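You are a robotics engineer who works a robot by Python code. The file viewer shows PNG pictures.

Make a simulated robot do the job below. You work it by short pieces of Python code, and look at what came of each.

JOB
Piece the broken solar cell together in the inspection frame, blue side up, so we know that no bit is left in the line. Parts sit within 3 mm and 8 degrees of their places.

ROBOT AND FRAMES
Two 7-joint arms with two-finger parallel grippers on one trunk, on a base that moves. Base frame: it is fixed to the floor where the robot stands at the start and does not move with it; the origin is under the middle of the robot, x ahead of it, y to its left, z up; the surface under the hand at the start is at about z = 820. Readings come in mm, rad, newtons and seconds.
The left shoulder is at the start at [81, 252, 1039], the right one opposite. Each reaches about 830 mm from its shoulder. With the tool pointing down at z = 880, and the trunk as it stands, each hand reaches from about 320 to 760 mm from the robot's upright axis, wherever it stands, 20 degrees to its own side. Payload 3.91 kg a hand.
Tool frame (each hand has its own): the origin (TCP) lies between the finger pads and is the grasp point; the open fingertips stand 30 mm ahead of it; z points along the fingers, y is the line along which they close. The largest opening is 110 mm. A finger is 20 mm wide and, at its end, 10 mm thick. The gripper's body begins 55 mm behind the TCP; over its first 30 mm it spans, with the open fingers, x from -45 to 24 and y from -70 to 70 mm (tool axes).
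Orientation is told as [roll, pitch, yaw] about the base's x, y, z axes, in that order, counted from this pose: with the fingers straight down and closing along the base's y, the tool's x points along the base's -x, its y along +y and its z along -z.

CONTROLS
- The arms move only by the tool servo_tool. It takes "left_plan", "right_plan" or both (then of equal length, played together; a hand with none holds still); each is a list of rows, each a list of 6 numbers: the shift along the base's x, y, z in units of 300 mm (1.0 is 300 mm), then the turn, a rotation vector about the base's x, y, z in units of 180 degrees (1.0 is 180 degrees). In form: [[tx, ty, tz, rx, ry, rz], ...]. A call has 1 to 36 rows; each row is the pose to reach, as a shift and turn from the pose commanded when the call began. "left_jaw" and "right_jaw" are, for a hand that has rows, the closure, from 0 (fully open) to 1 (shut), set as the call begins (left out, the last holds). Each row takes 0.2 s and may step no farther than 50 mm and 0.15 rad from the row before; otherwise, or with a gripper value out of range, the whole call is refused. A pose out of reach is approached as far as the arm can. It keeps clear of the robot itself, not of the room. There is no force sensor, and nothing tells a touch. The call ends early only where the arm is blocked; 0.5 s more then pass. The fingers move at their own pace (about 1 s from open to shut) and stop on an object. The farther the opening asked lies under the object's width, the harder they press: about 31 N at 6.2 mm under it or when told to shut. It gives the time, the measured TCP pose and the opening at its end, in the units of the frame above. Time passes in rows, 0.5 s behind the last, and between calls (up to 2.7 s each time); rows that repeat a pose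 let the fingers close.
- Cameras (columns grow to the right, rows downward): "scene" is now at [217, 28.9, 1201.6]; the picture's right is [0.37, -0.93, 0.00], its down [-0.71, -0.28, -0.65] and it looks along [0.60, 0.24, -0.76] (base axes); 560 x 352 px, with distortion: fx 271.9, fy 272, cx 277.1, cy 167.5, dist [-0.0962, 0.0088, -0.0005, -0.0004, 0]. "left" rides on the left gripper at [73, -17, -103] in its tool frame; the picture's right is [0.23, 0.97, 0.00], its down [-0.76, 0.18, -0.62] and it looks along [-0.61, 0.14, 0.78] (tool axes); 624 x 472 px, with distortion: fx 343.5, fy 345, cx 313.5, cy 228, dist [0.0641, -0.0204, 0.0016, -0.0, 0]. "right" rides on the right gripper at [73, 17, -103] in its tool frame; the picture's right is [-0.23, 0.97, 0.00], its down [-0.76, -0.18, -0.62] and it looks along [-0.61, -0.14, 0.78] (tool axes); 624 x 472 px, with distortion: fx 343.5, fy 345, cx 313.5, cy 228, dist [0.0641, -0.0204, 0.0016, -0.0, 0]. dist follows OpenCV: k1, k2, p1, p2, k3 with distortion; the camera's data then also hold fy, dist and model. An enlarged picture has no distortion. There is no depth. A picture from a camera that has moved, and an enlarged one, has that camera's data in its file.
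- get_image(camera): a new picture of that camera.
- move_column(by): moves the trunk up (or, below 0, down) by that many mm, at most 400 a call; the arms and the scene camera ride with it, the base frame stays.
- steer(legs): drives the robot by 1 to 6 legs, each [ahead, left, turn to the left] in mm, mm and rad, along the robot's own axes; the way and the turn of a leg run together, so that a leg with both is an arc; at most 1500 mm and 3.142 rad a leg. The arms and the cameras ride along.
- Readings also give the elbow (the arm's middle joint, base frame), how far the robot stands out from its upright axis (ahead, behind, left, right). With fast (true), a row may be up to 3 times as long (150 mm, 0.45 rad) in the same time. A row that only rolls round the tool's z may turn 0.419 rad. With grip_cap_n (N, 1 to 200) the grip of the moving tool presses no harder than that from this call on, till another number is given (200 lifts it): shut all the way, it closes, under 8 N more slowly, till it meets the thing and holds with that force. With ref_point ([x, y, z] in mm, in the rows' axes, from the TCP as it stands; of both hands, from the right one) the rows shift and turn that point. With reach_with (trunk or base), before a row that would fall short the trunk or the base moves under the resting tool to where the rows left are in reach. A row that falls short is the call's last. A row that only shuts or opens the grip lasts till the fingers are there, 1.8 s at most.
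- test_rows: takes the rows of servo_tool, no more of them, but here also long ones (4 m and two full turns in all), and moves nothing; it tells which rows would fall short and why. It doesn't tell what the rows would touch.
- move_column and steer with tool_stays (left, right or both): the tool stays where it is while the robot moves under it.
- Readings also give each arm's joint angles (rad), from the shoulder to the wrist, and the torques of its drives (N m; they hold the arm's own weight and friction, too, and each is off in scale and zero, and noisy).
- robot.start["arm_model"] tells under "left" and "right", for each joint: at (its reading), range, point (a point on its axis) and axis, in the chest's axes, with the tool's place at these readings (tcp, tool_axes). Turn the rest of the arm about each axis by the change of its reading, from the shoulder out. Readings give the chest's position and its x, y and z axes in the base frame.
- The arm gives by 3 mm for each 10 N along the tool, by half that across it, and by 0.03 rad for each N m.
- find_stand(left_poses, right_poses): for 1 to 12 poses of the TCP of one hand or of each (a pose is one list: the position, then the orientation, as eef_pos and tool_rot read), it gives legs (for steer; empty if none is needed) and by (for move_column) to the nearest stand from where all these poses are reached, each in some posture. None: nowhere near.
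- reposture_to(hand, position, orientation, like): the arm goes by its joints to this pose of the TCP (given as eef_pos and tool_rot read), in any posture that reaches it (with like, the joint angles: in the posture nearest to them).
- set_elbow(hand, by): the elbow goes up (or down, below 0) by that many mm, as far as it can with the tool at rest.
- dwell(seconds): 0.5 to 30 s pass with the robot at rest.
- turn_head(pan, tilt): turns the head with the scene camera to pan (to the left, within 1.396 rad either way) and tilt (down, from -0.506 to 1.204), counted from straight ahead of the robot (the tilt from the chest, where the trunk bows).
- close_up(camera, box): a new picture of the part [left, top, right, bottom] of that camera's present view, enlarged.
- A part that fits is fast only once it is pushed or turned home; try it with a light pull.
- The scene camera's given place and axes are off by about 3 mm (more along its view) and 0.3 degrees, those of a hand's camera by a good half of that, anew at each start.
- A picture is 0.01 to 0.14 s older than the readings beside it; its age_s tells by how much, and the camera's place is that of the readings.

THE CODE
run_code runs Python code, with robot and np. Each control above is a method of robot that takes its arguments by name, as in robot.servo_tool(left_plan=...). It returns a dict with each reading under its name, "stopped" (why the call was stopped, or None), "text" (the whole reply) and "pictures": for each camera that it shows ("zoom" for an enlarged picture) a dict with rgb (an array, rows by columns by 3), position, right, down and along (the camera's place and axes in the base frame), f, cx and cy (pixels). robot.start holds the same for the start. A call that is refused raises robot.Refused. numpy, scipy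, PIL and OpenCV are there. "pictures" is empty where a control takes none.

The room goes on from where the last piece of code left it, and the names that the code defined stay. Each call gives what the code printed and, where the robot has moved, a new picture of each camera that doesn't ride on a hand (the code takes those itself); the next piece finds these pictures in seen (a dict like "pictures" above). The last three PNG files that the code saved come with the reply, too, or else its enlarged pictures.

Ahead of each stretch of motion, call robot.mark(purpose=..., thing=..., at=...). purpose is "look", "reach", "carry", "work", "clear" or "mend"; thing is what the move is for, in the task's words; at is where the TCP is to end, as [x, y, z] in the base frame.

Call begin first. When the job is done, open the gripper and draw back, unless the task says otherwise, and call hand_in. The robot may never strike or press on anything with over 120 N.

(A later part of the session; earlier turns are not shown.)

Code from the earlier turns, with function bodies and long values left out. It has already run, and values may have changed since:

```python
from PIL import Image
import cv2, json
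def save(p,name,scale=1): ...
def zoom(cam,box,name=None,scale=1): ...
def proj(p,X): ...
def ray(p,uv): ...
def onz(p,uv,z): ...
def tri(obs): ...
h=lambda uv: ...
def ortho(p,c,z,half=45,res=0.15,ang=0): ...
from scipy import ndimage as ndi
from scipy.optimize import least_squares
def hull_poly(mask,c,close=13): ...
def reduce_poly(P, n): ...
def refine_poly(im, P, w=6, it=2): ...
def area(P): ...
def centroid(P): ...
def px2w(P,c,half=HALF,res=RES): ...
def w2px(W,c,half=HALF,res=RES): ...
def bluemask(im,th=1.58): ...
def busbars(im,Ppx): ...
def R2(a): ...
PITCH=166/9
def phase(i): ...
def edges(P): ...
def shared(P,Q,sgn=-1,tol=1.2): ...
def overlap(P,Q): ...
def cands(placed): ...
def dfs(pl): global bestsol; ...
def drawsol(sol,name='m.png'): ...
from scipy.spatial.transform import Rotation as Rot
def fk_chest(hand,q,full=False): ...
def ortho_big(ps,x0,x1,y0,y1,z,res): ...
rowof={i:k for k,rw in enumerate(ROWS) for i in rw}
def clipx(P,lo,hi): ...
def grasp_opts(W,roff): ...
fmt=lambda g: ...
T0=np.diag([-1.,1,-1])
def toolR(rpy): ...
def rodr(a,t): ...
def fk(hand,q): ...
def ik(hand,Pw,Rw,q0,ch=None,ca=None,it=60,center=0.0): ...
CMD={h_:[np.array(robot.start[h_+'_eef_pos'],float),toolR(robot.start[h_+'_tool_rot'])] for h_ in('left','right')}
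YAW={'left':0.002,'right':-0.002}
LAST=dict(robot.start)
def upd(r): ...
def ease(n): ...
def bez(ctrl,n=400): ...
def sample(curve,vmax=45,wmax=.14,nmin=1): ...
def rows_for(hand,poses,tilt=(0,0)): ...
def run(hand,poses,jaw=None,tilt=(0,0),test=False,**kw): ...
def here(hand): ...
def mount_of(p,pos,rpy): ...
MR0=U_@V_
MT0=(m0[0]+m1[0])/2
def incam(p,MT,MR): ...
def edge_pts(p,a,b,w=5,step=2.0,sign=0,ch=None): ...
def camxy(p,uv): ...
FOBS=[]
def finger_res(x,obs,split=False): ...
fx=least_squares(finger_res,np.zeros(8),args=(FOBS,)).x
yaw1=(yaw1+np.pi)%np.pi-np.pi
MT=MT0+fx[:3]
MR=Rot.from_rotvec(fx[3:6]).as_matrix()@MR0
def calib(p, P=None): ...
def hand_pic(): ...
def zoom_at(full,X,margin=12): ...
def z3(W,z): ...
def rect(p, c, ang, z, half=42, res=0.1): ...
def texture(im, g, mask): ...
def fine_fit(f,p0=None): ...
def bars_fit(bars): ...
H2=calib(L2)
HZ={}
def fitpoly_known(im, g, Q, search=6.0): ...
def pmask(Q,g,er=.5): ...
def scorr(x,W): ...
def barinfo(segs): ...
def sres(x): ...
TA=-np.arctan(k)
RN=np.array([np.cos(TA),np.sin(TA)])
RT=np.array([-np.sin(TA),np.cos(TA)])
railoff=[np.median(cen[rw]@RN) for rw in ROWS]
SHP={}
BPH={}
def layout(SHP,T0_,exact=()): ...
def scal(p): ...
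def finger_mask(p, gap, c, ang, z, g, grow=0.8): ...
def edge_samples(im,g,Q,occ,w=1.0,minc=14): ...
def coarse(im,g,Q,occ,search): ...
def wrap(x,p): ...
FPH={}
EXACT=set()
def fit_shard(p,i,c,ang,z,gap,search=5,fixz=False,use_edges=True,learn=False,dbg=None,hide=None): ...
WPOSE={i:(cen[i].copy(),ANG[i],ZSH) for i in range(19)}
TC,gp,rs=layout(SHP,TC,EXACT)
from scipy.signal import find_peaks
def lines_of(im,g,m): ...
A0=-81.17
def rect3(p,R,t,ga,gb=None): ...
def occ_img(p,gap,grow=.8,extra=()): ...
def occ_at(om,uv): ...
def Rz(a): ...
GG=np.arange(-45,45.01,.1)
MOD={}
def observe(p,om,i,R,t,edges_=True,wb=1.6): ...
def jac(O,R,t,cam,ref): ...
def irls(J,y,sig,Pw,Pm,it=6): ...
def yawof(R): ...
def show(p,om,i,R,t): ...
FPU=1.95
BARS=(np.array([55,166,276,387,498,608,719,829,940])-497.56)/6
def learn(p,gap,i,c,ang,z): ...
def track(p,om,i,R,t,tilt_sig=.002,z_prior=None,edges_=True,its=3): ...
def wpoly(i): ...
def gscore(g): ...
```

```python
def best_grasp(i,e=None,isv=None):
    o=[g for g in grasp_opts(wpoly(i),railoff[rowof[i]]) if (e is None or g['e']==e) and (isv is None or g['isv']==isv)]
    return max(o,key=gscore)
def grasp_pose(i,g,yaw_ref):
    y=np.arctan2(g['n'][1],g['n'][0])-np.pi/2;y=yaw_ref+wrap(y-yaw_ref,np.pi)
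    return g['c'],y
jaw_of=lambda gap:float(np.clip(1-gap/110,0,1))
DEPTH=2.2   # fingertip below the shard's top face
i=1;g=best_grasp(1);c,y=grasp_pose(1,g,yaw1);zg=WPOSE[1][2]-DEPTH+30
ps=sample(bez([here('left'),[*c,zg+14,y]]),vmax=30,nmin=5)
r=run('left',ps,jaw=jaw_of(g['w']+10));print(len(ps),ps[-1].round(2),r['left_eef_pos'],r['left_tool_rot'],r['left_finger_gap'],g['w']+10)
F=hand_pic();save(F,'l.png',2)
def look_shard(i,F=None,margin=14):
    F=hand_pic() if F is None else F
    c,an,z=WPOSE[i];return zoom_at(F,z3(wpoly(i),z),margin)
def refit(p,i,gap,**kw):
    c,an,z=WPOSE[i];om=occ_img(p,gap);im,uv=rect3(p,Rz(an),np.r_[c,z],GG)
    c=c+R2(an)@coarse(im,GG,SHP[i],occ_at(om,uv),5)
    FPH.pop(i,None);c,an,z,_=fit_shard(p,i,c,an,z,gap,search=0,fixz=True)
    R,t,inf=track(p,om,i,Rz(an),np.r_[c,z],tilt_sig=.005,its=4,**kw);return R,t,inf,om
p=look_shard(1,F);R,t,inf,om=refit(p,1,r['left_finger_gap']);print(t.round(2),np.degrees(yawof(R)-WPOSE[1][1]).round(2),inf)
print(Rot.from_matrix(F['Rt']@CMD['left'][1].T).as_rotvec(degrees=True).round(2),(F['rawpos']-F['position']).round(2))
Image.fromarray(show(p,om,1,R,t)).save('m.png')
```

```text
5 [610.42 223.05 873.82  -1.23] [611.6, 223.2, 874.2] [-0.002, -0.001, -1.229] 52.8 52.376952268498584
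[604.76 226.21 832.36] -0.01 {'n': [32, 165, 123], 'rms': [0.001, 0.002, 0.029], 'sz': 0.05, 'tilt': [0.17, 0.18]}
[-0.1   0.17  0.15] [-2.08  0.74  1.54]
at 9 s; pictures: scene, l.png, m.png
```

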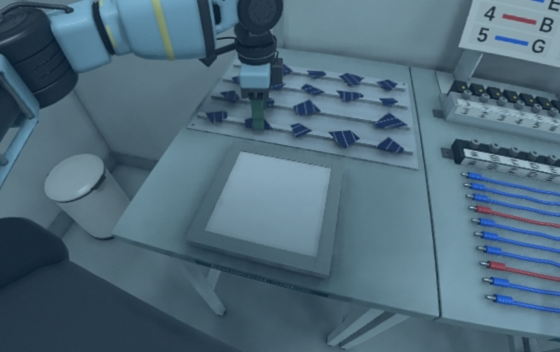

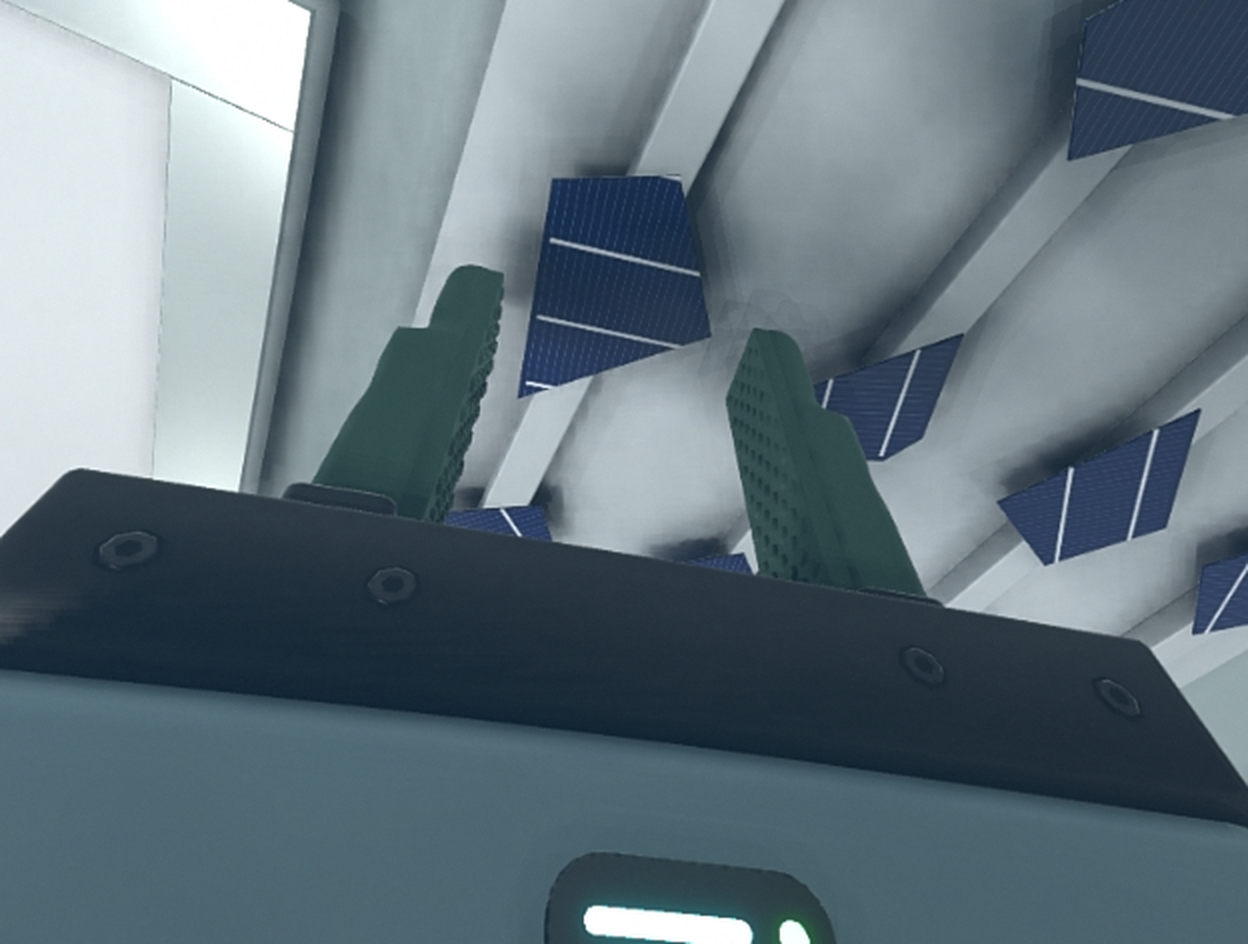

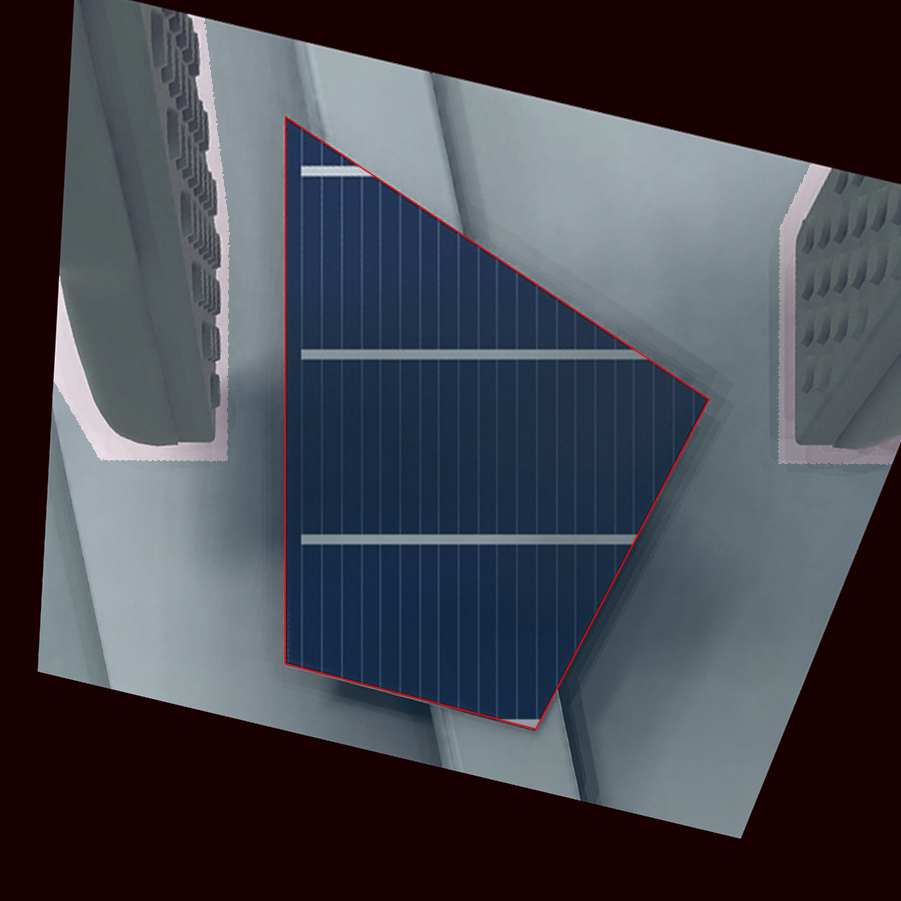

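```python
def finger_obs(gap,save_=False):
    out=[];F_=incam(F,MT,MR)
    for s in(-1,1):
        y=s*gap/2;uv=proj(F_,[[12,y-4,31],[12,y+4,31],[-12,y-4,31],[-12,y+4,31],[-12,y,18],[12,y+s*10,30]])
        box=[int(uv[:,0].min()-4),int(uv[:,1].min()-4),int(uv[:,0].max()+4),int(uv[:,1].max()+4)]
        p=zoom('left',box);q=incam(p,MT,MR);y=s*(gap/2+fx[6]);wv=10-fx[7];im=np.asarray(p['rgb']).astype(np.uint8).copy()
        for k,(A,B) in enumerate([((-8,y,30),(8.5,y,30)),((-wv,y,20),(-wv,y,28.5)),((wv,y+s*.9,30),(wv,y+s*2.8,30))]):
            if s<0 and k==1: continue
            if s<0 and k==0: A=(7.2,y,30);B=(9,y,30)
            a,b=proj(q,[A,B]);pts,st=edge_pts(p,a,b,w=7,step=1.5);out.append((gap,s,k,camxy(p,pts)))
            for u in pts: cv2.circle(im,(int(round(u[0])),int(round(u[1]))),0,(255,0,0),-1)
        if save_: Image.fromarray(im).resize((1248,942)).save(f'f{s+1}.png')
    return out
ob2=finger_obs(52.8,True)
print(finger_res(fx,ob2,True).round(2))
for gtry in (52.4,52.6,52.8,53.0):
    o2=[(gtry,*o[1:]) for o in ob2];x=least_squares(finger_res,fx,args=(FOBS+o2,),x_scale=[1,1,1,.003,.003,.003,1,1]).x
    print(gtry,x.round(3),(MT0+x[:3]).round(2),np.abs(finger_res(x,FOBS+o2,True)).max().round(2))
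```

```text
[[-0.18 -0.18]
 [-0.02 -0.01]
 [ 0.19  0.2 ]
 [ 0.22  0.22]
 [ 0.03  0.04]]
52.4 [ 1.567e+00  9.120e-01 -2.031e+00  1.000e-03 -1.000e-03 -1.000e-03
  8.350e-01  2.860e-01] [  73.19  -15.93 -104.67] 0.04
52.6 [ 1.319e+00  9.670e-01 -1.581e+00  1.000e-03 -1.000e-03 -1.000e-03
  6.470e-01  3.180e-01] [  72.94  -15.87 -104.22] 0.04
52.8 [ 1.070e+00  1.023e+00 -1.130e+00  1.000e-03 -1.000e-03 -1.000e-03
  4.580e-01  3.510e-01] [  72.69  -15.82 -103.77] 0.04
53.0 [ 8.210e-01  1.078e+00 -6.800e-01  1.000e-03 -1.000e-03 -1.000e-03
  2.690e-01  3.830e-01] [  72.44  -15.76 -103.32] 0.04
at 9 s; pictures: f0.png, f2.png
```

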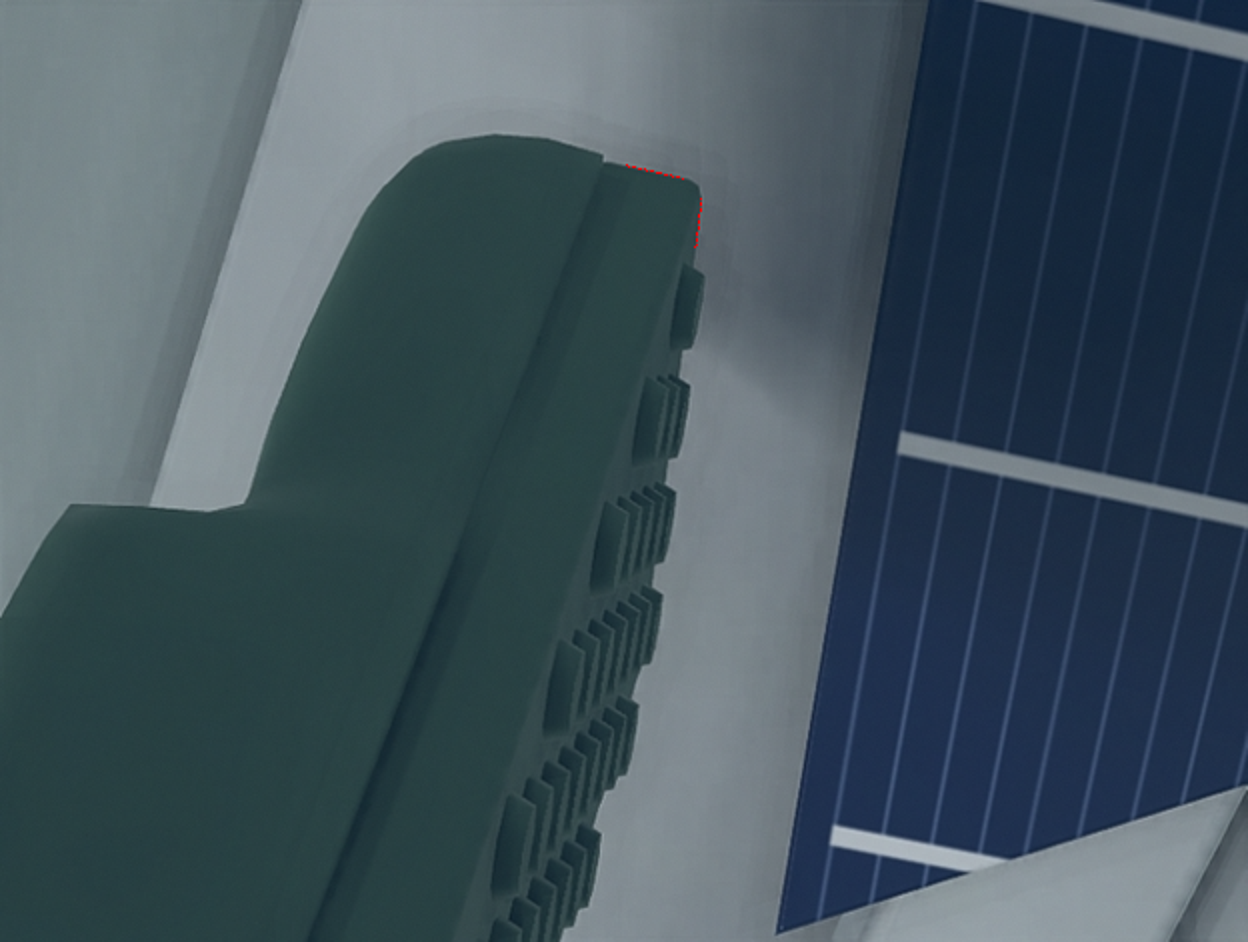

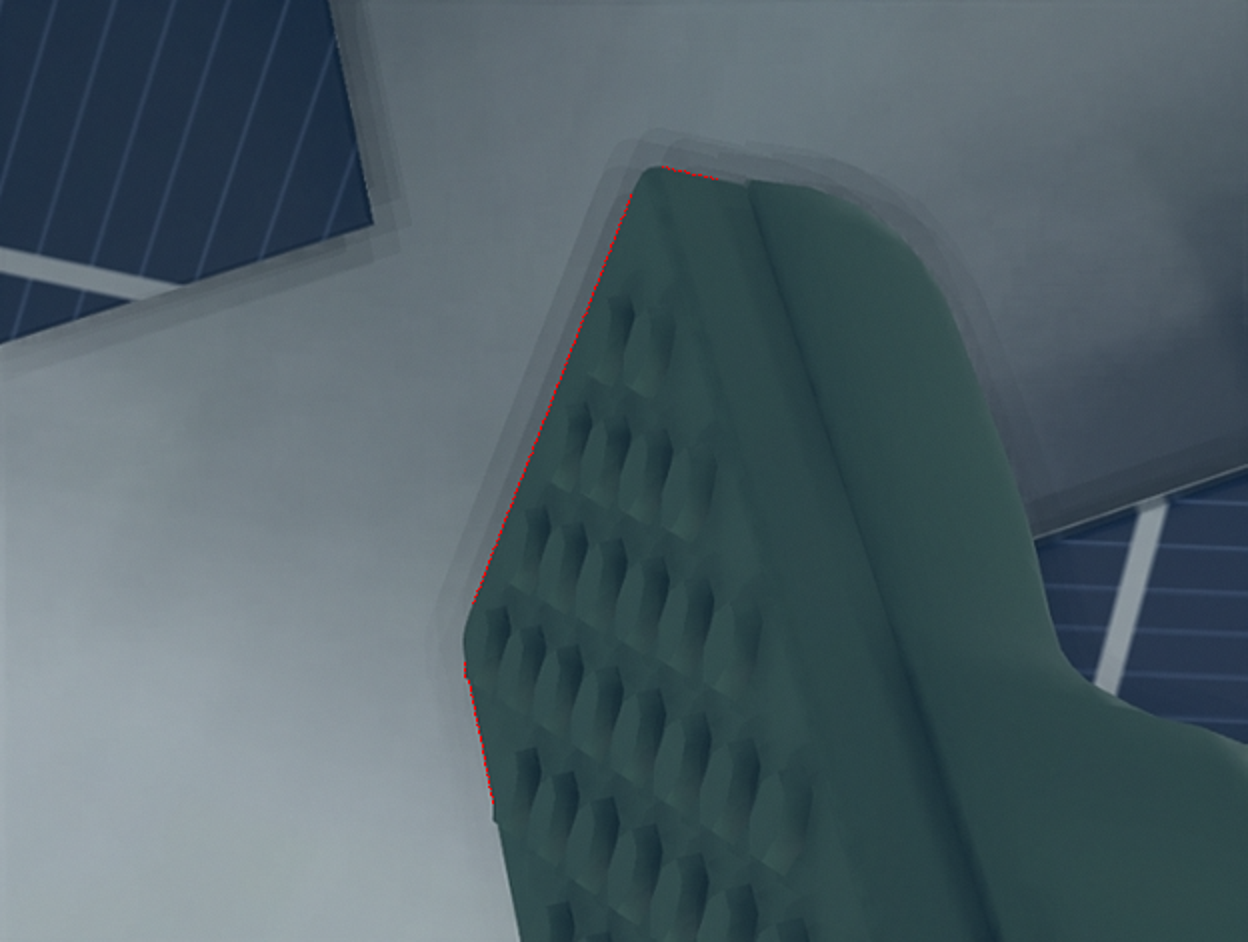

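```python
FOBS+=ob2;fx=least_squares(finger_res,fx,args=(FOBS,),x_scale=[1,1,1,.003,.003,.003,1,1]).x
MTold=MT.copy();MT=MT0+fx[:3];MR=Rot.from_rotvec(fx[3:6]).as_matrix()@MR0
dW=F['Rt']@(MT-MTold);print(MT.round(2),dW.round(2))
WPOSE={k:(v[0]+dW[:2],v[1],832.9) for k,v in WPOSE.items()};railoff=[v+dW[:2]@RN for v in railoff]
def level(p,R,t):
    # express in a frame whose z is the shard's normal, turning about the fingertips
    tip=p['Pt']+p['Rt']@[0,0,30];C=Rot.from_rotvec(np.cross(R[:,2],[0,0,1.])).as_matrix()
    tl=Rot.from_matrix(C@p['Rt']@CMD['left'][1].T).as_rotvec()
    C=Rz(-tl[2])@C;tipc=CMD['left'][0]+CMD['left'][1]@[0,0,30]
    return C@R,tipc+C@(t-tip),np.degrees(tl[:2]).round(2)
def set_pose(i,p,R,t):
    R,t,tl=level(p,R,t);old=WPOSE[i];WPOSE[i]=(t[:2],old[1]+wrap(yawof(R)-old[1],2*np.pi),t[2])
    return dict(d=(t-np.r_[old[0],old[2]]).round(2).tolist(),da=round(float(np.degrees(WPOSE[i][1]-old[1])),2),tooltilt=tl.tolist(),z=round(float(t[2]),2))
p=look_shard(1);R,t,inf,om=refit(p,1,52.8);print(set_pose(1,p,R,t))
g=best_grasp(1);c,y=grasp_pose(1,g,YAW['left']);zg=WPOSE[1][2]-DEPTH+30
h0=here('left');ps=sample(bez([h0,[*c,h0[2]-4,y],[*c,zg,y]]),vmax=8,nmin=3)
r=run('left',ps);print(len(ps),ps[-1].round(2),r['left_eef_pos'],r['left_tool_rot'],r['left_finger_gap'])
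p=look_shard(1);R,t,inf,om=refit(p,1,r['left_finger_gap']);print(set_pose(1,p,R,t),inf)
def in_tool(p,R,t): return p['Rt'].T@R,p['Rt'].T@(t-p['Pt'])
Rh,th=in_tool(p,R,t);print((z3(SHP[1],0)@Rh.T+th).round(2))
save(p,'z1.png',2)
```

```text
[  72.69  -15.82 -103.77] [-0.43  0.44  0.84]
{'d': [0.75, -0.14, 0.32], 'da': -0.13, 'tooltilt': [-0.25, 0.05], 'z': 833.22}
3 [610.72 223.34 861.02  -1.23] [610.9, 223.4, 860.2] [-0.004, -0.001, -1.229] 52.8
{'d': [0.26, 0.47, 0.54], 'da': -0.13, 'tooltilt': [-0.25, 0.08], 'z': 833.75} {'n': [32, 165, 114], 'rms': [0.001, 0.002, 0.028], 'sz': 0.04, 'tilt': [0.11, -0.01]}
[[-27.79 -20.87  27.42]
 [  0.31  21.57  27.2 ]
 [ 33.33   4.36  27.13]
 [ 26.89 -20.75  27.22]]
at 10 s; pictures: scene, z1.png
```

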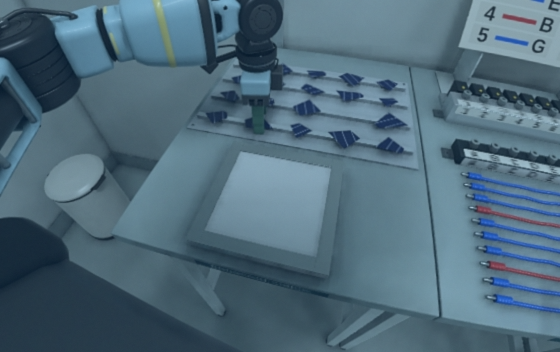

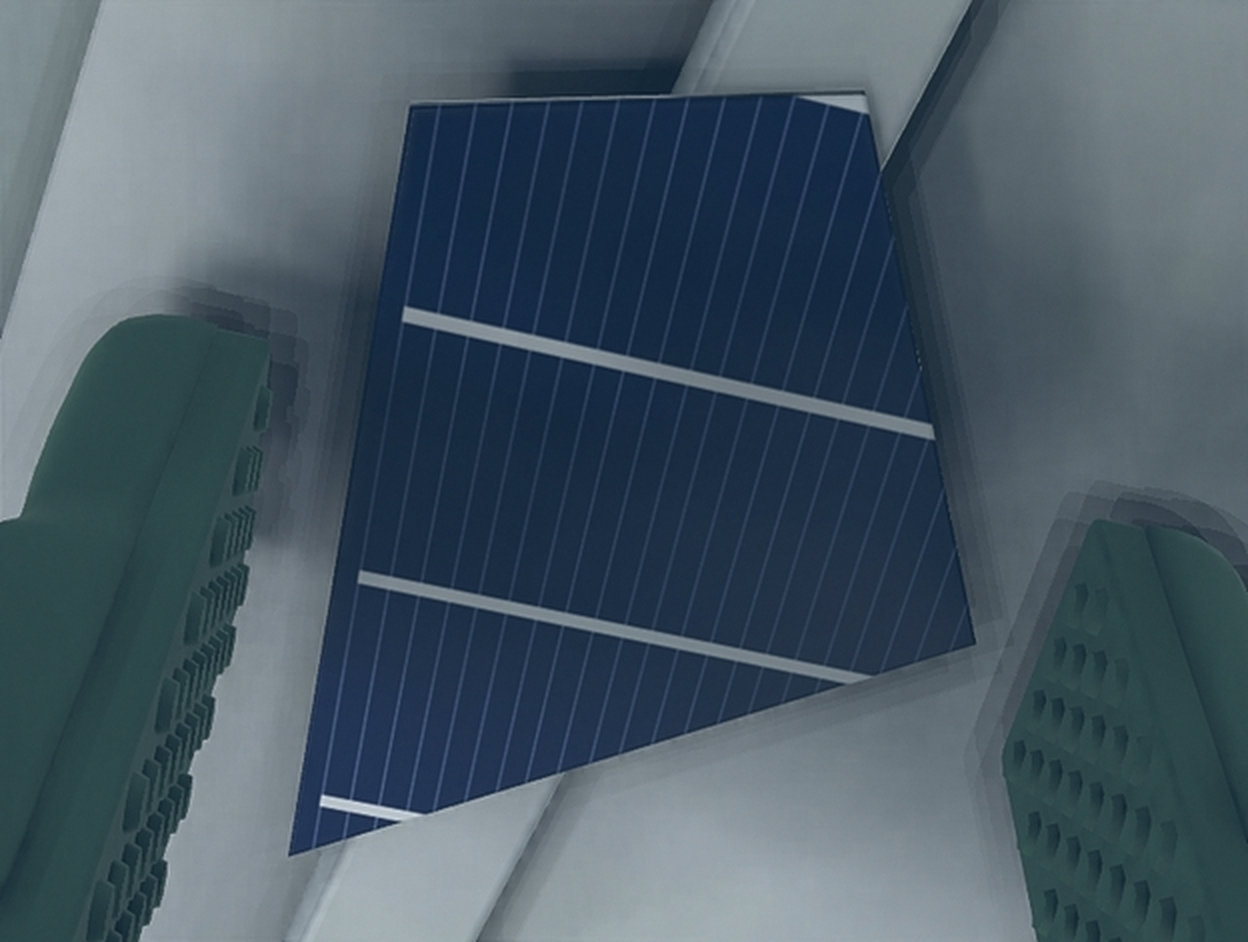

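```python
g=best_grasp(1);c,y=grasp_pose(1,g,YAW['left']);zg=WPOSE[1][2]-DEPTH+30
ps=np.array([[*c,zg,y]]*2)
r=run('left',ps,jaw=1.0,grip_cap_n=4);print(r['time'],ps[-1].round(2),r['left_eef_pos'],r['left_tool_rot'],r['left_finger_gap'],g['w'])
p=look_shard(1);R,t,inf,om=refit(p,1,r['left_finger_gap']);print(inf)
Rh,th=in_tool(p,R,t);print((z3(SHP[1],0)@Rh.T+th).round(2))
save(p,'z1.png',2)
```

```text
11.0 [610.97 223.8  861.55  -1.24] [611.9, 225.3, 861.3] [-0.004, -0.001, -1.235] 41.9 42.37695226849863
{'n': [32, 158, 79], 'rms': [0.002, 0.002, 0.035], 'sz': 0.04, 'tilt': [0.18, 0.15]}
[[-28.14 -20.99  28.33]
 [  0.13  21.34  28.11]
 [ 33.09   4.    28.02]
 [ 26.54 -21.08  28.11]]
at 11 s; pictures: scene, z1.png
```

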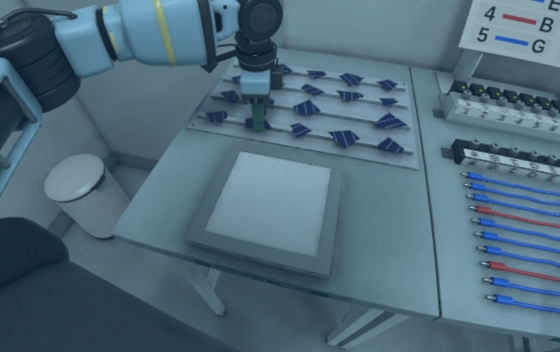

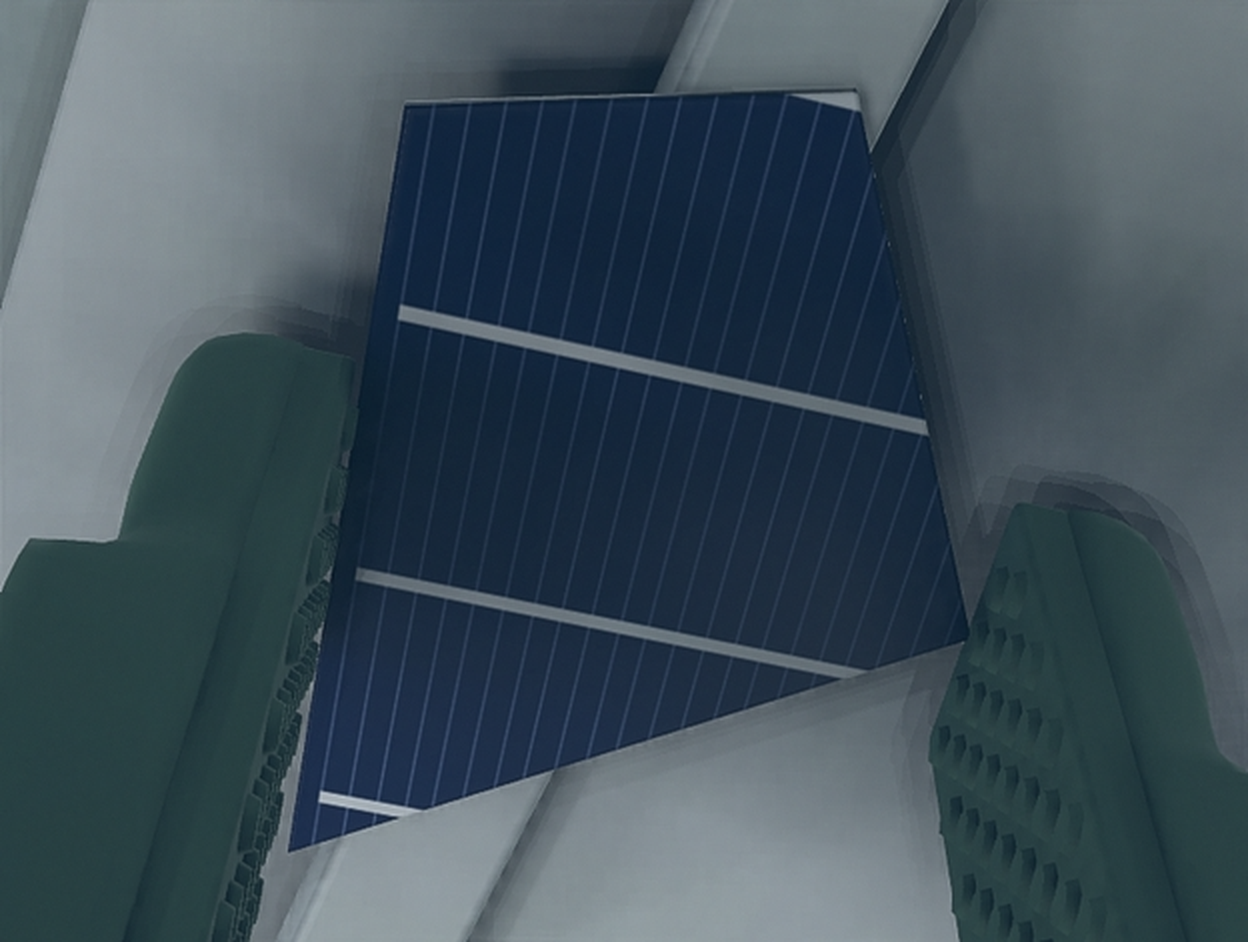

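```python
INHAND=(Rh,th)
FC=458.3*RN+64.4*RT+[.3,.3];FA=TA;ZRIM=836.8;ZFL=834.8
GR={i:best_grasp(i) for i in range(19)}
uv_=lambda W:np.array([W@RN,W@RT])
def place_tcp(i,k):
    c,an,z=WPOSE[i];A=FA+k*np.pi/2;return FC+R2(A)@(TC[i]+R2(-an)@(GR[i]['c']-c)),A-an
S_A=uv_(np.array([81,252.]))
def clear(S,th):
    ax=S-R2(th)@[81,252]
    pts=[ax+R2(th)@[x,y] for x in(-100,0,100,165) for y in np.linspace(-170,170,18)]
    pts=np.array(pts);dl=np.hypot(np.maximum(0,np.maximum(378-pts[:,0],pts[:,0]-415)),np.maximum(0,np.maximum(250-pts[:,1],pts[:,1]-292))).min()
    pts=np.array([ax+R2(th)@[x,y] for x in np.linspace(-316,90,12) for y in(-190,-100,0,100,190)])
    dt=np.hypot(np.maximum(0,335-pts[:,0]),np.maximum(0,pts[:,1]-304)).min()
    return min(dl,dt),ax
grid=[]
for su in range(280,500,10):
    for sv in range(260,460,10):
        for th in (-60,-75,-90,-100):
            cl,ax=clear(np.array([su,sv]),np.radians(th))
            if cl>55: grid.append((su,sv,th));break
for k in range(4):
    PK=np.array([uv_(GR[i]['c']) for i in range(19)]);PL=np.array([uv_(place_tcp(i,k)[0]) for i in range(19)])
    def marg(S):
        a=np.linalg.norm(PK-S,axis=1);b=np.linalg.norm(PL-S,axis=1);return np.minimum.reduce([640-a,a-256,b-256])
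    mA=marg(S_A);M=np.array([np.maximum(marg(np.array(s[:2])),np.where(mA>18,99,mA)) for s in grid])
    one=M.min(1);j=one.argmax()
    two=np.maximum(M[:,None],M[None]).min(2);a,b=np.unravel_index(two.argmax(),two.shape)
    rot=np.mean([abs(wrap(place_tcp(i,k)[1],2*np.pi)) for i in range(19)])
    print(k,'A',np.nonzero(mA>18)[0],'one',grid[j],one[j].round(),'two',grid[a],grid[b],two[a,b].round(),np.nonzero(M[a]>M[b])[0],np.nonzero(M[b]>M[a])[0],'turn',np.degrees(rot).round())
```

```text
0 A [0 1 2 3 5 6 7] one (490, 420, -100) -15.0 two (280, 260, -60) (490, 420, -100) -15.0 [] [ 4  7  8  9 10 11 12 13 14 15 16 17 18] turn 83.0
1 A [0 1 2 3 5 6 7] one (490, 420, -100) -15.0 two (300, 360, -60) (340, 260, -90) -2.0 [ 1  4  5  6  8  9 10 11 12 14 15 16] [13 17 18] turn 86.0
2 A [0 1 2 3 5 6 7] one (490, 420, -100) -15.0 two (340, 260, -90) (390, 390, -90) -2.0 [18] [ 2  4  8  9 10 11 12 13 14 15 16 17] turn 97.0
3 A [0 1 2 3 5 6 7] one (490, 420, -100) -15.0 two (280, 260, -60) (490, 420, -100) -15.0 [] [ 2  3  4  7  8  9 10 11 12 13 14 15 16 17 18] turn 94.0
at 11 s; pictures: none, as the robot has not moved
```

```python
LEGS=[(378,415,250,292),(378,415,-235,-138),(378,415,-700,-640)]
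def clear2(ax,th):
    pts=np.array([ax+R2(th)@[x,y] for x in(-100,0,100,165) for y in np.linspace(-170,170,18)])
    dl=min(np.hypot(np.maximum(0,np.maximum(a-pts[:,0],pts[:,0]-b)),np.maximum(0,np.maximum(c_-pts[:,1],pts[:,1]-d))).min() for a,b,c_,d in LEGS)
    pts=np.array([ax+R2(th)@[x,y] for x in np.linspace(-316,90,12) for y in(-190,-100,0,100,190)])
    return min(dl,np.hypot(np.maximum(0,335-pts[:,0]),np.maximum(0,pts[:,1]-304)).min())
def stands(side,mincl=70):
    out=[]
    for su in range(220,480,10):
        for sv in range(200,460,10):
            S=np.array([su,sv if side>0 else 120-sv])
            for th in (30,45,60,75,90):
                t=-side*np.radians(th);ax=S-R2(t)@[81,252*side]
                if clear2(ax,t)>mincl: out.append((S,t,ax))
    return out
SL=stands(1);SR=stands(-1)
for k in range(4):
    PK=np.array([uv_(GR[i]['c']) for i in range(19)]);PL=np.array([uv_(place_tcp(i,k)[0]) for i in range(19)])
    def marg(S,t,ax):
        a=np.linalg.norm(PK-S,axis=1);b=np.linalg.norm(PL-S,axis=1);return np.minimum.reduce([640-a,a-256,b-256,np.linalg.norm(PL-ax,axis=1)-300])
    mA=marg(S_A,0,np.zeros(2));mA=np.where(mA>18,99,mA)
    ML=np.array([np.maximum(marg(*s),mA) for s in SL]);MR_=np.array([np.maximum(marg(*s),mA) for s in SR])
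    for ex in([18],[13,18],[13,17,18]):
        one=np.delete(ML,ex,1).min(1);j=one.argmax();print(k,'left w/o',ex,SL[j][0],round(np.degrees(SL[j][1])),one[j].round())
    two=np.array([np.maximum(ML[a][None],MR_).min(1) for a in range(len(SL))]);a,b=np.unravel_index(two.argmax(),two.shape)
    print(k,'both',SL[a][0],round(np.degrees(SL[a][1])),SL[a][2].round(),SR[b][0],round(np.degrees(SR[b][1])),SR[b][2].round(),two[a,b].round(),np.nonzero((ML[a]>MR_[b])&(mA<99))[0],np.nonzero((ML[a]<MR_[b])&(mA<99))[0])
```

```text
0 left w/o [18] [390 390] -90 -1.0
0 left w/o [13, 18] [470 450] -90 11.0
0 left w/o [13, 17, 18] [390 400] -90 15.0
0 both [470 450] -90 [218. 531.] [ 320 -290] 75 [  56. -303.] 66.0 [ 9 10 11 14 15 16] [ 4  8 12 13 17 18]
1 left w/o [18] [390 390] -90 -1.0
1 left w/o [13, 18] [470 450] -90 11.0
1 left w/o [13, 17, 18] [390 400] -90 16.0
1 both [420 450] -90 [168. 531.] [ 320 -300] 75 [  56. -313.] 62.0 [ 9 10 11 14 15 16] [ 4  8 12 13 17 18]
2 left w/o [18] [390 390] -90 -1.0
2 left w/o [13, 18] [470 450] -90 11.0
2 left w/o [13, 17, 18] [380 400] -90 13.0
2 both [470 450] -90 [218. 531.] [ 320 -290] 75 [  56. -303.] 64.0 [ 9 10 11 14 15 16] [ 4  8 12 13 17 18]
3 left w/o [18] [390 390] -90 -1.0
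3 left w/o [13, 18] [470 450] -90 11.0
3 left w/o [13, 17, 18] [390 390] -90 28.0
3 both [470 450] -90 [218. 531.] [ 320 -270] 75 [  56. -283.] 74.0 [ 9 10 11 12 14 15 16] [ 4  8 13 17 18]
at 11 s; pictures: none, as the robot has not moved
```

```python
for k in range(4):
    PK=np.array([uv_(GR[i]['c']) for i in range(19)]);PL=np.array([uv_(place_tcp(i,k)[0]) for i in range(19)])
    mA=marg(S_A,0,np.zeros(2));mA=np.where(mA>18,99,mA)
    for lim in(46,61):
        sl=[s for s in SL if abs(np.degrees(s[1]))<lim];sr=[s for s in SR if abs(np.degrees(s[1]))<lim]
        ML=np.array([np.maximum(marg(*s),mA) for s in sl]);MR_=np.array([np.maximum(marg(*s),mA) for s in sr])
        two=np.array([np.maximum(ML[a][None],MR_).min(1) for a in range(len(sl))]);a,b=np.unravel_index(two.argmax(),two.shape)
        print(k,sl[a][0],round(np.degrees(sl[a][1])),sl[a][2].round(),sr[b][0],round(np.degrees(sr[b][1])),sr[b][2].round(),two[a,b].round(),np.nonzero((ML[a]>MR_[b])&(mA<99))[0],np.nonzero((ML[a]<=MR_[b])&(mA<99))[0])
    s=''
    for i in range(19):
        c,y=grasp_pose(i,GR[i],np.radians(-82));d=wrap(place_tcp(i,k)[1],2*np.pi);s+=f' {i}:{np.degrees(y):.0f}>{np.degrees(y+d):.0f}'
    print('   ',s)
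```

```text
0 [280 370] -45 [ 45. 249.] [ 300 -230] 45 [  65. -109.] 20.0 [ 9 10 11 14 15] [ 4  8 12 13 16 17 18]
0 [290 380] -45 [ 55. 259.] [ 310 -240] 60 [  51. -184.] 24.0 [ 9 10 11 14 15] [ 4  8 12 13 16 17 18]
     0:-58>98 1:-71>-82 2:-110>-247 3:-62>-82 4:-87>-243 5:-54>-67 6:-60>-172 7:-51>-67 8:-61>-185 9:-62>98 10:-107>-237 11:-46>7 12:-77>-82 13:-65>-172 14:-58>8 15:-115>-57 16:-72>8 17:-98>-132 18:-114>30
1 [270 370] -30 [ 74. 192.] [ 300 -240] 45 [  65. -119.] 15.0 [ 9 10 14 15] [ 4  8 11 12 13 16 17 18]
1 [330 400] -60 [ 71. 344.] [ 250 -210] 30 [ 54. -32.] 24.0 [ 9 10 11 14 15 16] [ 4  8 12 13 17 18]
     0:-58>-172 1:-71>8 2:-110>-157 3:-62>8 4:-87>-153 5:-54>23 6:-60>-82 7:-51>23 8:-61>-95 9:-62>-172 10:-107>-147 11:-46>97 12:-77>8 13:-65>-82 14:-58>98 15:-115>33 16:-72>98 17:-98>-42 18:-114>-240
2 [300 300] -45 [ 65. 179.] [ 300 -210] 45 [ 65. -89.] 40.0 [ 4  9 14 15 16] [ 8 10 11 12 13 17 18]
2 [310 310] -60 [ 51. 254.] [ 310 -220] 60 [  51. -164.] 43.0 [ 4  9 14 15 16] [ 8 10 11 12 13 17 18]
     0:-58>-82 1:-71>98 2:-110>-67 3:-62>98 4:-87>-63 5:-54>113 6:-60>8 7:-51>113 8:-61>-5 9:-62>-82 10:-107>-57 11:-46>-173 12:-77>98 13:-65>8 14:-58>-172 15:-115>-237 16:-72>-172 17:-98>48 18:-114>-150
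3 [300 320] -45 [ 65. 199.] [ 260 -210] 30 [ 64. -32.] 36.0 [ 9 10 12 14 15 16] [ 4  8 11 13 17 18]
3 [310 330] -60 [ 51. 274.] [ 270 -220] 45 [ 35. -99.] 41.0 [ 9 10 12 14 15 16] [ 4  8 11 13 17 18]
     0:-58>8 1:-71>-172 2:-110>23 3:-62>-172 4:-87>27 5:-54>-157 6:-60>98 7:-51>-157 8:-61>85 9:-62>8 10:-107>33 11:-46>-83 12:-77>-172 13:-65>98 14:-58>-82 15:-115>-147 16:-72>-82 17:-98>-222 18:-114>-60
at 11 s; pictures: none, as the robot has not moved
```

```python
SPREAD=1.008;TH=0.5
def target(i): return FC+R2(FA)@(TC[i]*SPREAD),FA
def tool_for(i,Rh,th,yaw_ref):
    # tool x, y, yaw that put the held shard on its target
    c,an=target(i);R0_=T0@Rh;y=yaw_ref+wrap(an-yawof(R0_)-yaw_ref,2*np.pi)
    return c-(toolR([0,0,y])@th)[:2],y
def hop(h0,h1,up=22,first=6,vmax=45,last=0):
    a=h0+[0,0,first,0];top=max(h0[2],h1[2])+up;b=h1+[0,0,last,0]
    ctrl=[a,[*a[:2],top,a[3]],[*b[:2],top,b[3]],b]
    cur=bez(ctrl);ps=sample(cur,vmax=vmax,wmax=.145)
    return np.vstack([a[None]]*(first>0)+[ps]+[h1[None]]*(last>0))
c,y=tool_for(1,*INHAND,YAW['left'])
ps=hop(here('left'),np.array([*c,ZRIM+30+8,y]));print(ps.round(1));print(run('left',ps,test=True))
robot.mark(purpose='carry',thing='solar cell shard 1',at=[float(c[0]),float(c[1]),ZFL+31])
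r=run('left',ps);print(r['time'],r['left_eef_pos'],r['left_tool_rot'],r['left_finger_gap'])
F=hand_pic();save(F,'l.png',2)
def look_held(i,F,Rh,th):
    R=F['Rt']@Rh;t=F['Pt']+F['Rt']@th;p=zoom_at(F,z3(SHP[i],0)@R.T+t,12);om=occ_img(p,LAST[HAND+'_finger_gap'])
    R,t,inf=track(p,om,i,R,t,tilt_sig=.2,its=4);return in_tool(p,R,t),inf,p,om,R,t
HAND='left'
(Rh,th),inf,p,om,R,t=look_held(1,F,*INHAND);print(inf);print((z3(SHP[1],0)@Rh.T+th).round(2))
```

```text
[[611.  223.8 867.6  -1.2]
 [605.8 220.6 874.8  -1.2]
 [582.1 205.8 883.   -1.3]
 [549.4 185.5 887.7  -1.3]
 [516.6 165.  889.9  -1.3]
 [483.7 144.5 890.5  -1.4]
 [450.9 124.1 889.5  -1.4]
 [418.1 103.7 886.4  -1.4]
 [394.2  88.8 880.6  -1.4]
 [388.3  85.1 874.8  -1.4]]
every row is in reach
13.3 [389.1, 85.3, 875.7] [-0.001, -0.001, -1.433] 42.0
{'n': [32, 159, 90], 'rms': [0.001, 0.002, 0.025], 'sz': 0.05, 'tilt': [0.23, -0.04]}
[[-28.16 -20.98  28.31]
 [  0.11  21.34  28.08]
 [ 33.07   4.    27.98]
 [ 26.52 -21.08  28.07]]
at 13 s; pictures: scene, l.png
```

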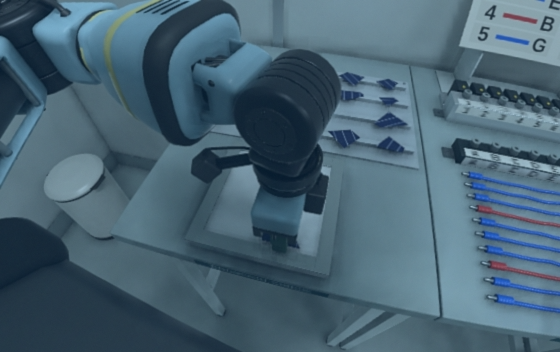

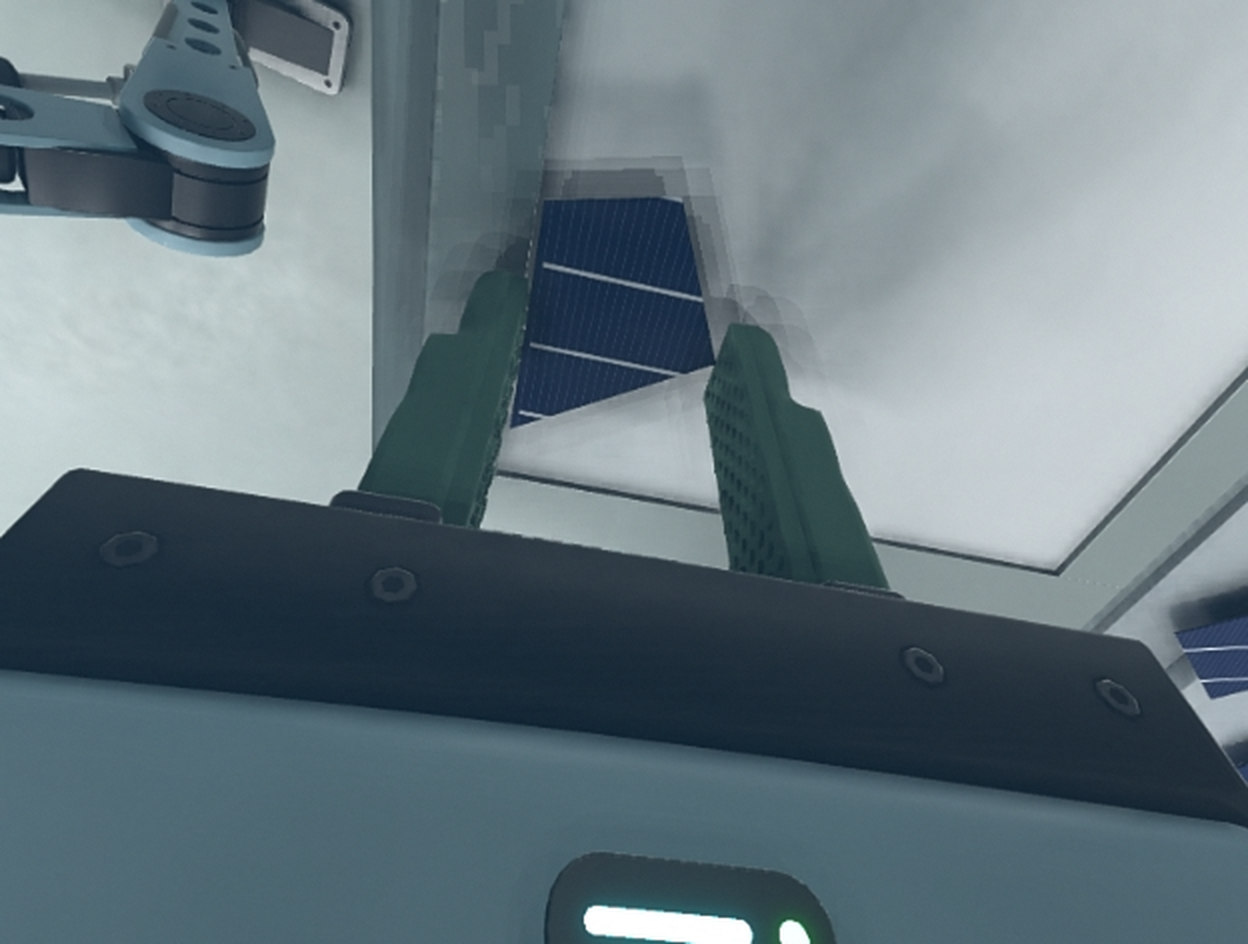

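```python
def tiles_():
    return [calib(zoom(HAND,[x,y,x+216,y+163])) for y in(0,150) for x in(0,204,408)]
def sample_world(T,oms,X,inset=3):
    # colour at world points from the best tile; ok where seen and not hidden
    sh=X.shape[:-1];X2=X.reshape(-1,3);out=np.zeros((len(X2),3),np.float32);best=np.full(len(X2),float(inset));ok=np.zeros(len(X2),bool)
    for p,om in zip(T,oms):
        uv=proj(p,X2);H,W=om.shape;d=np.minimum.reduce([uv[:,0],uv[:,1],W-1-uv[:,0],H-1-uv[:,1]]);d[(X2-p['position'])@p['along']<10]=-1
        m=d>best
        if not m.any(): continue
        co=[uv[m,1],uv[m,0]];im=np.asarray(p['rgb'])
        for k in range(3): out[m,k]=ndi.map_coordinates(im[...,k].astype(np.float32),co,order=1)
        ok[m]=ndi.map_coordinates(om,co,order=0)==0;best[m]=d[m]
    return out.reshape(sh+(3,)),ok.reshape(sh)
def strips(T,oms,Rf,tf,half=84,w=6):
    s=np.arange(-105,105,.15);o=np.arange(-w,w+.01,.05);rows=[]
    for k in range(4):
        n=Rz(k*np.pi/2)@[1,0,0];tt=Rz(k*np.pi/2)@[0,1,0]
        X=((half+o)[:,None,None]*n+s[None,:,None]*tt)@Rf.T+tf
        im,ok=sample_world(T,oms,X);im[~ok]*=[1,.6,.6];im=im.astype(np.uint8);im[len(o)//2,::12]=(255,0,0);rows.append(im)
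    return np.vstack(rows)
T=tiles_();print(T[0]['f'])
heldX=z3(SHP[1]*1.03,0)@R.T+t;oms=[occ_img(p_,42,extra=[heldX]) for p_ in T]
Image.fromarray(strips(T,oms,Rz(FA),np.r_[FC,ZRIM])).save('m.png')
print(T[0]['position'],Rot.from_matrix(F['Rt']@CMD['left'][1].T).as_rotvec(degrees=True).round(2))
```

```text
1018.0
[362.72758979 155.0107274  978.54644783] [-0.04  0.06  0.19]
at 13 s; pictures: m.png
```

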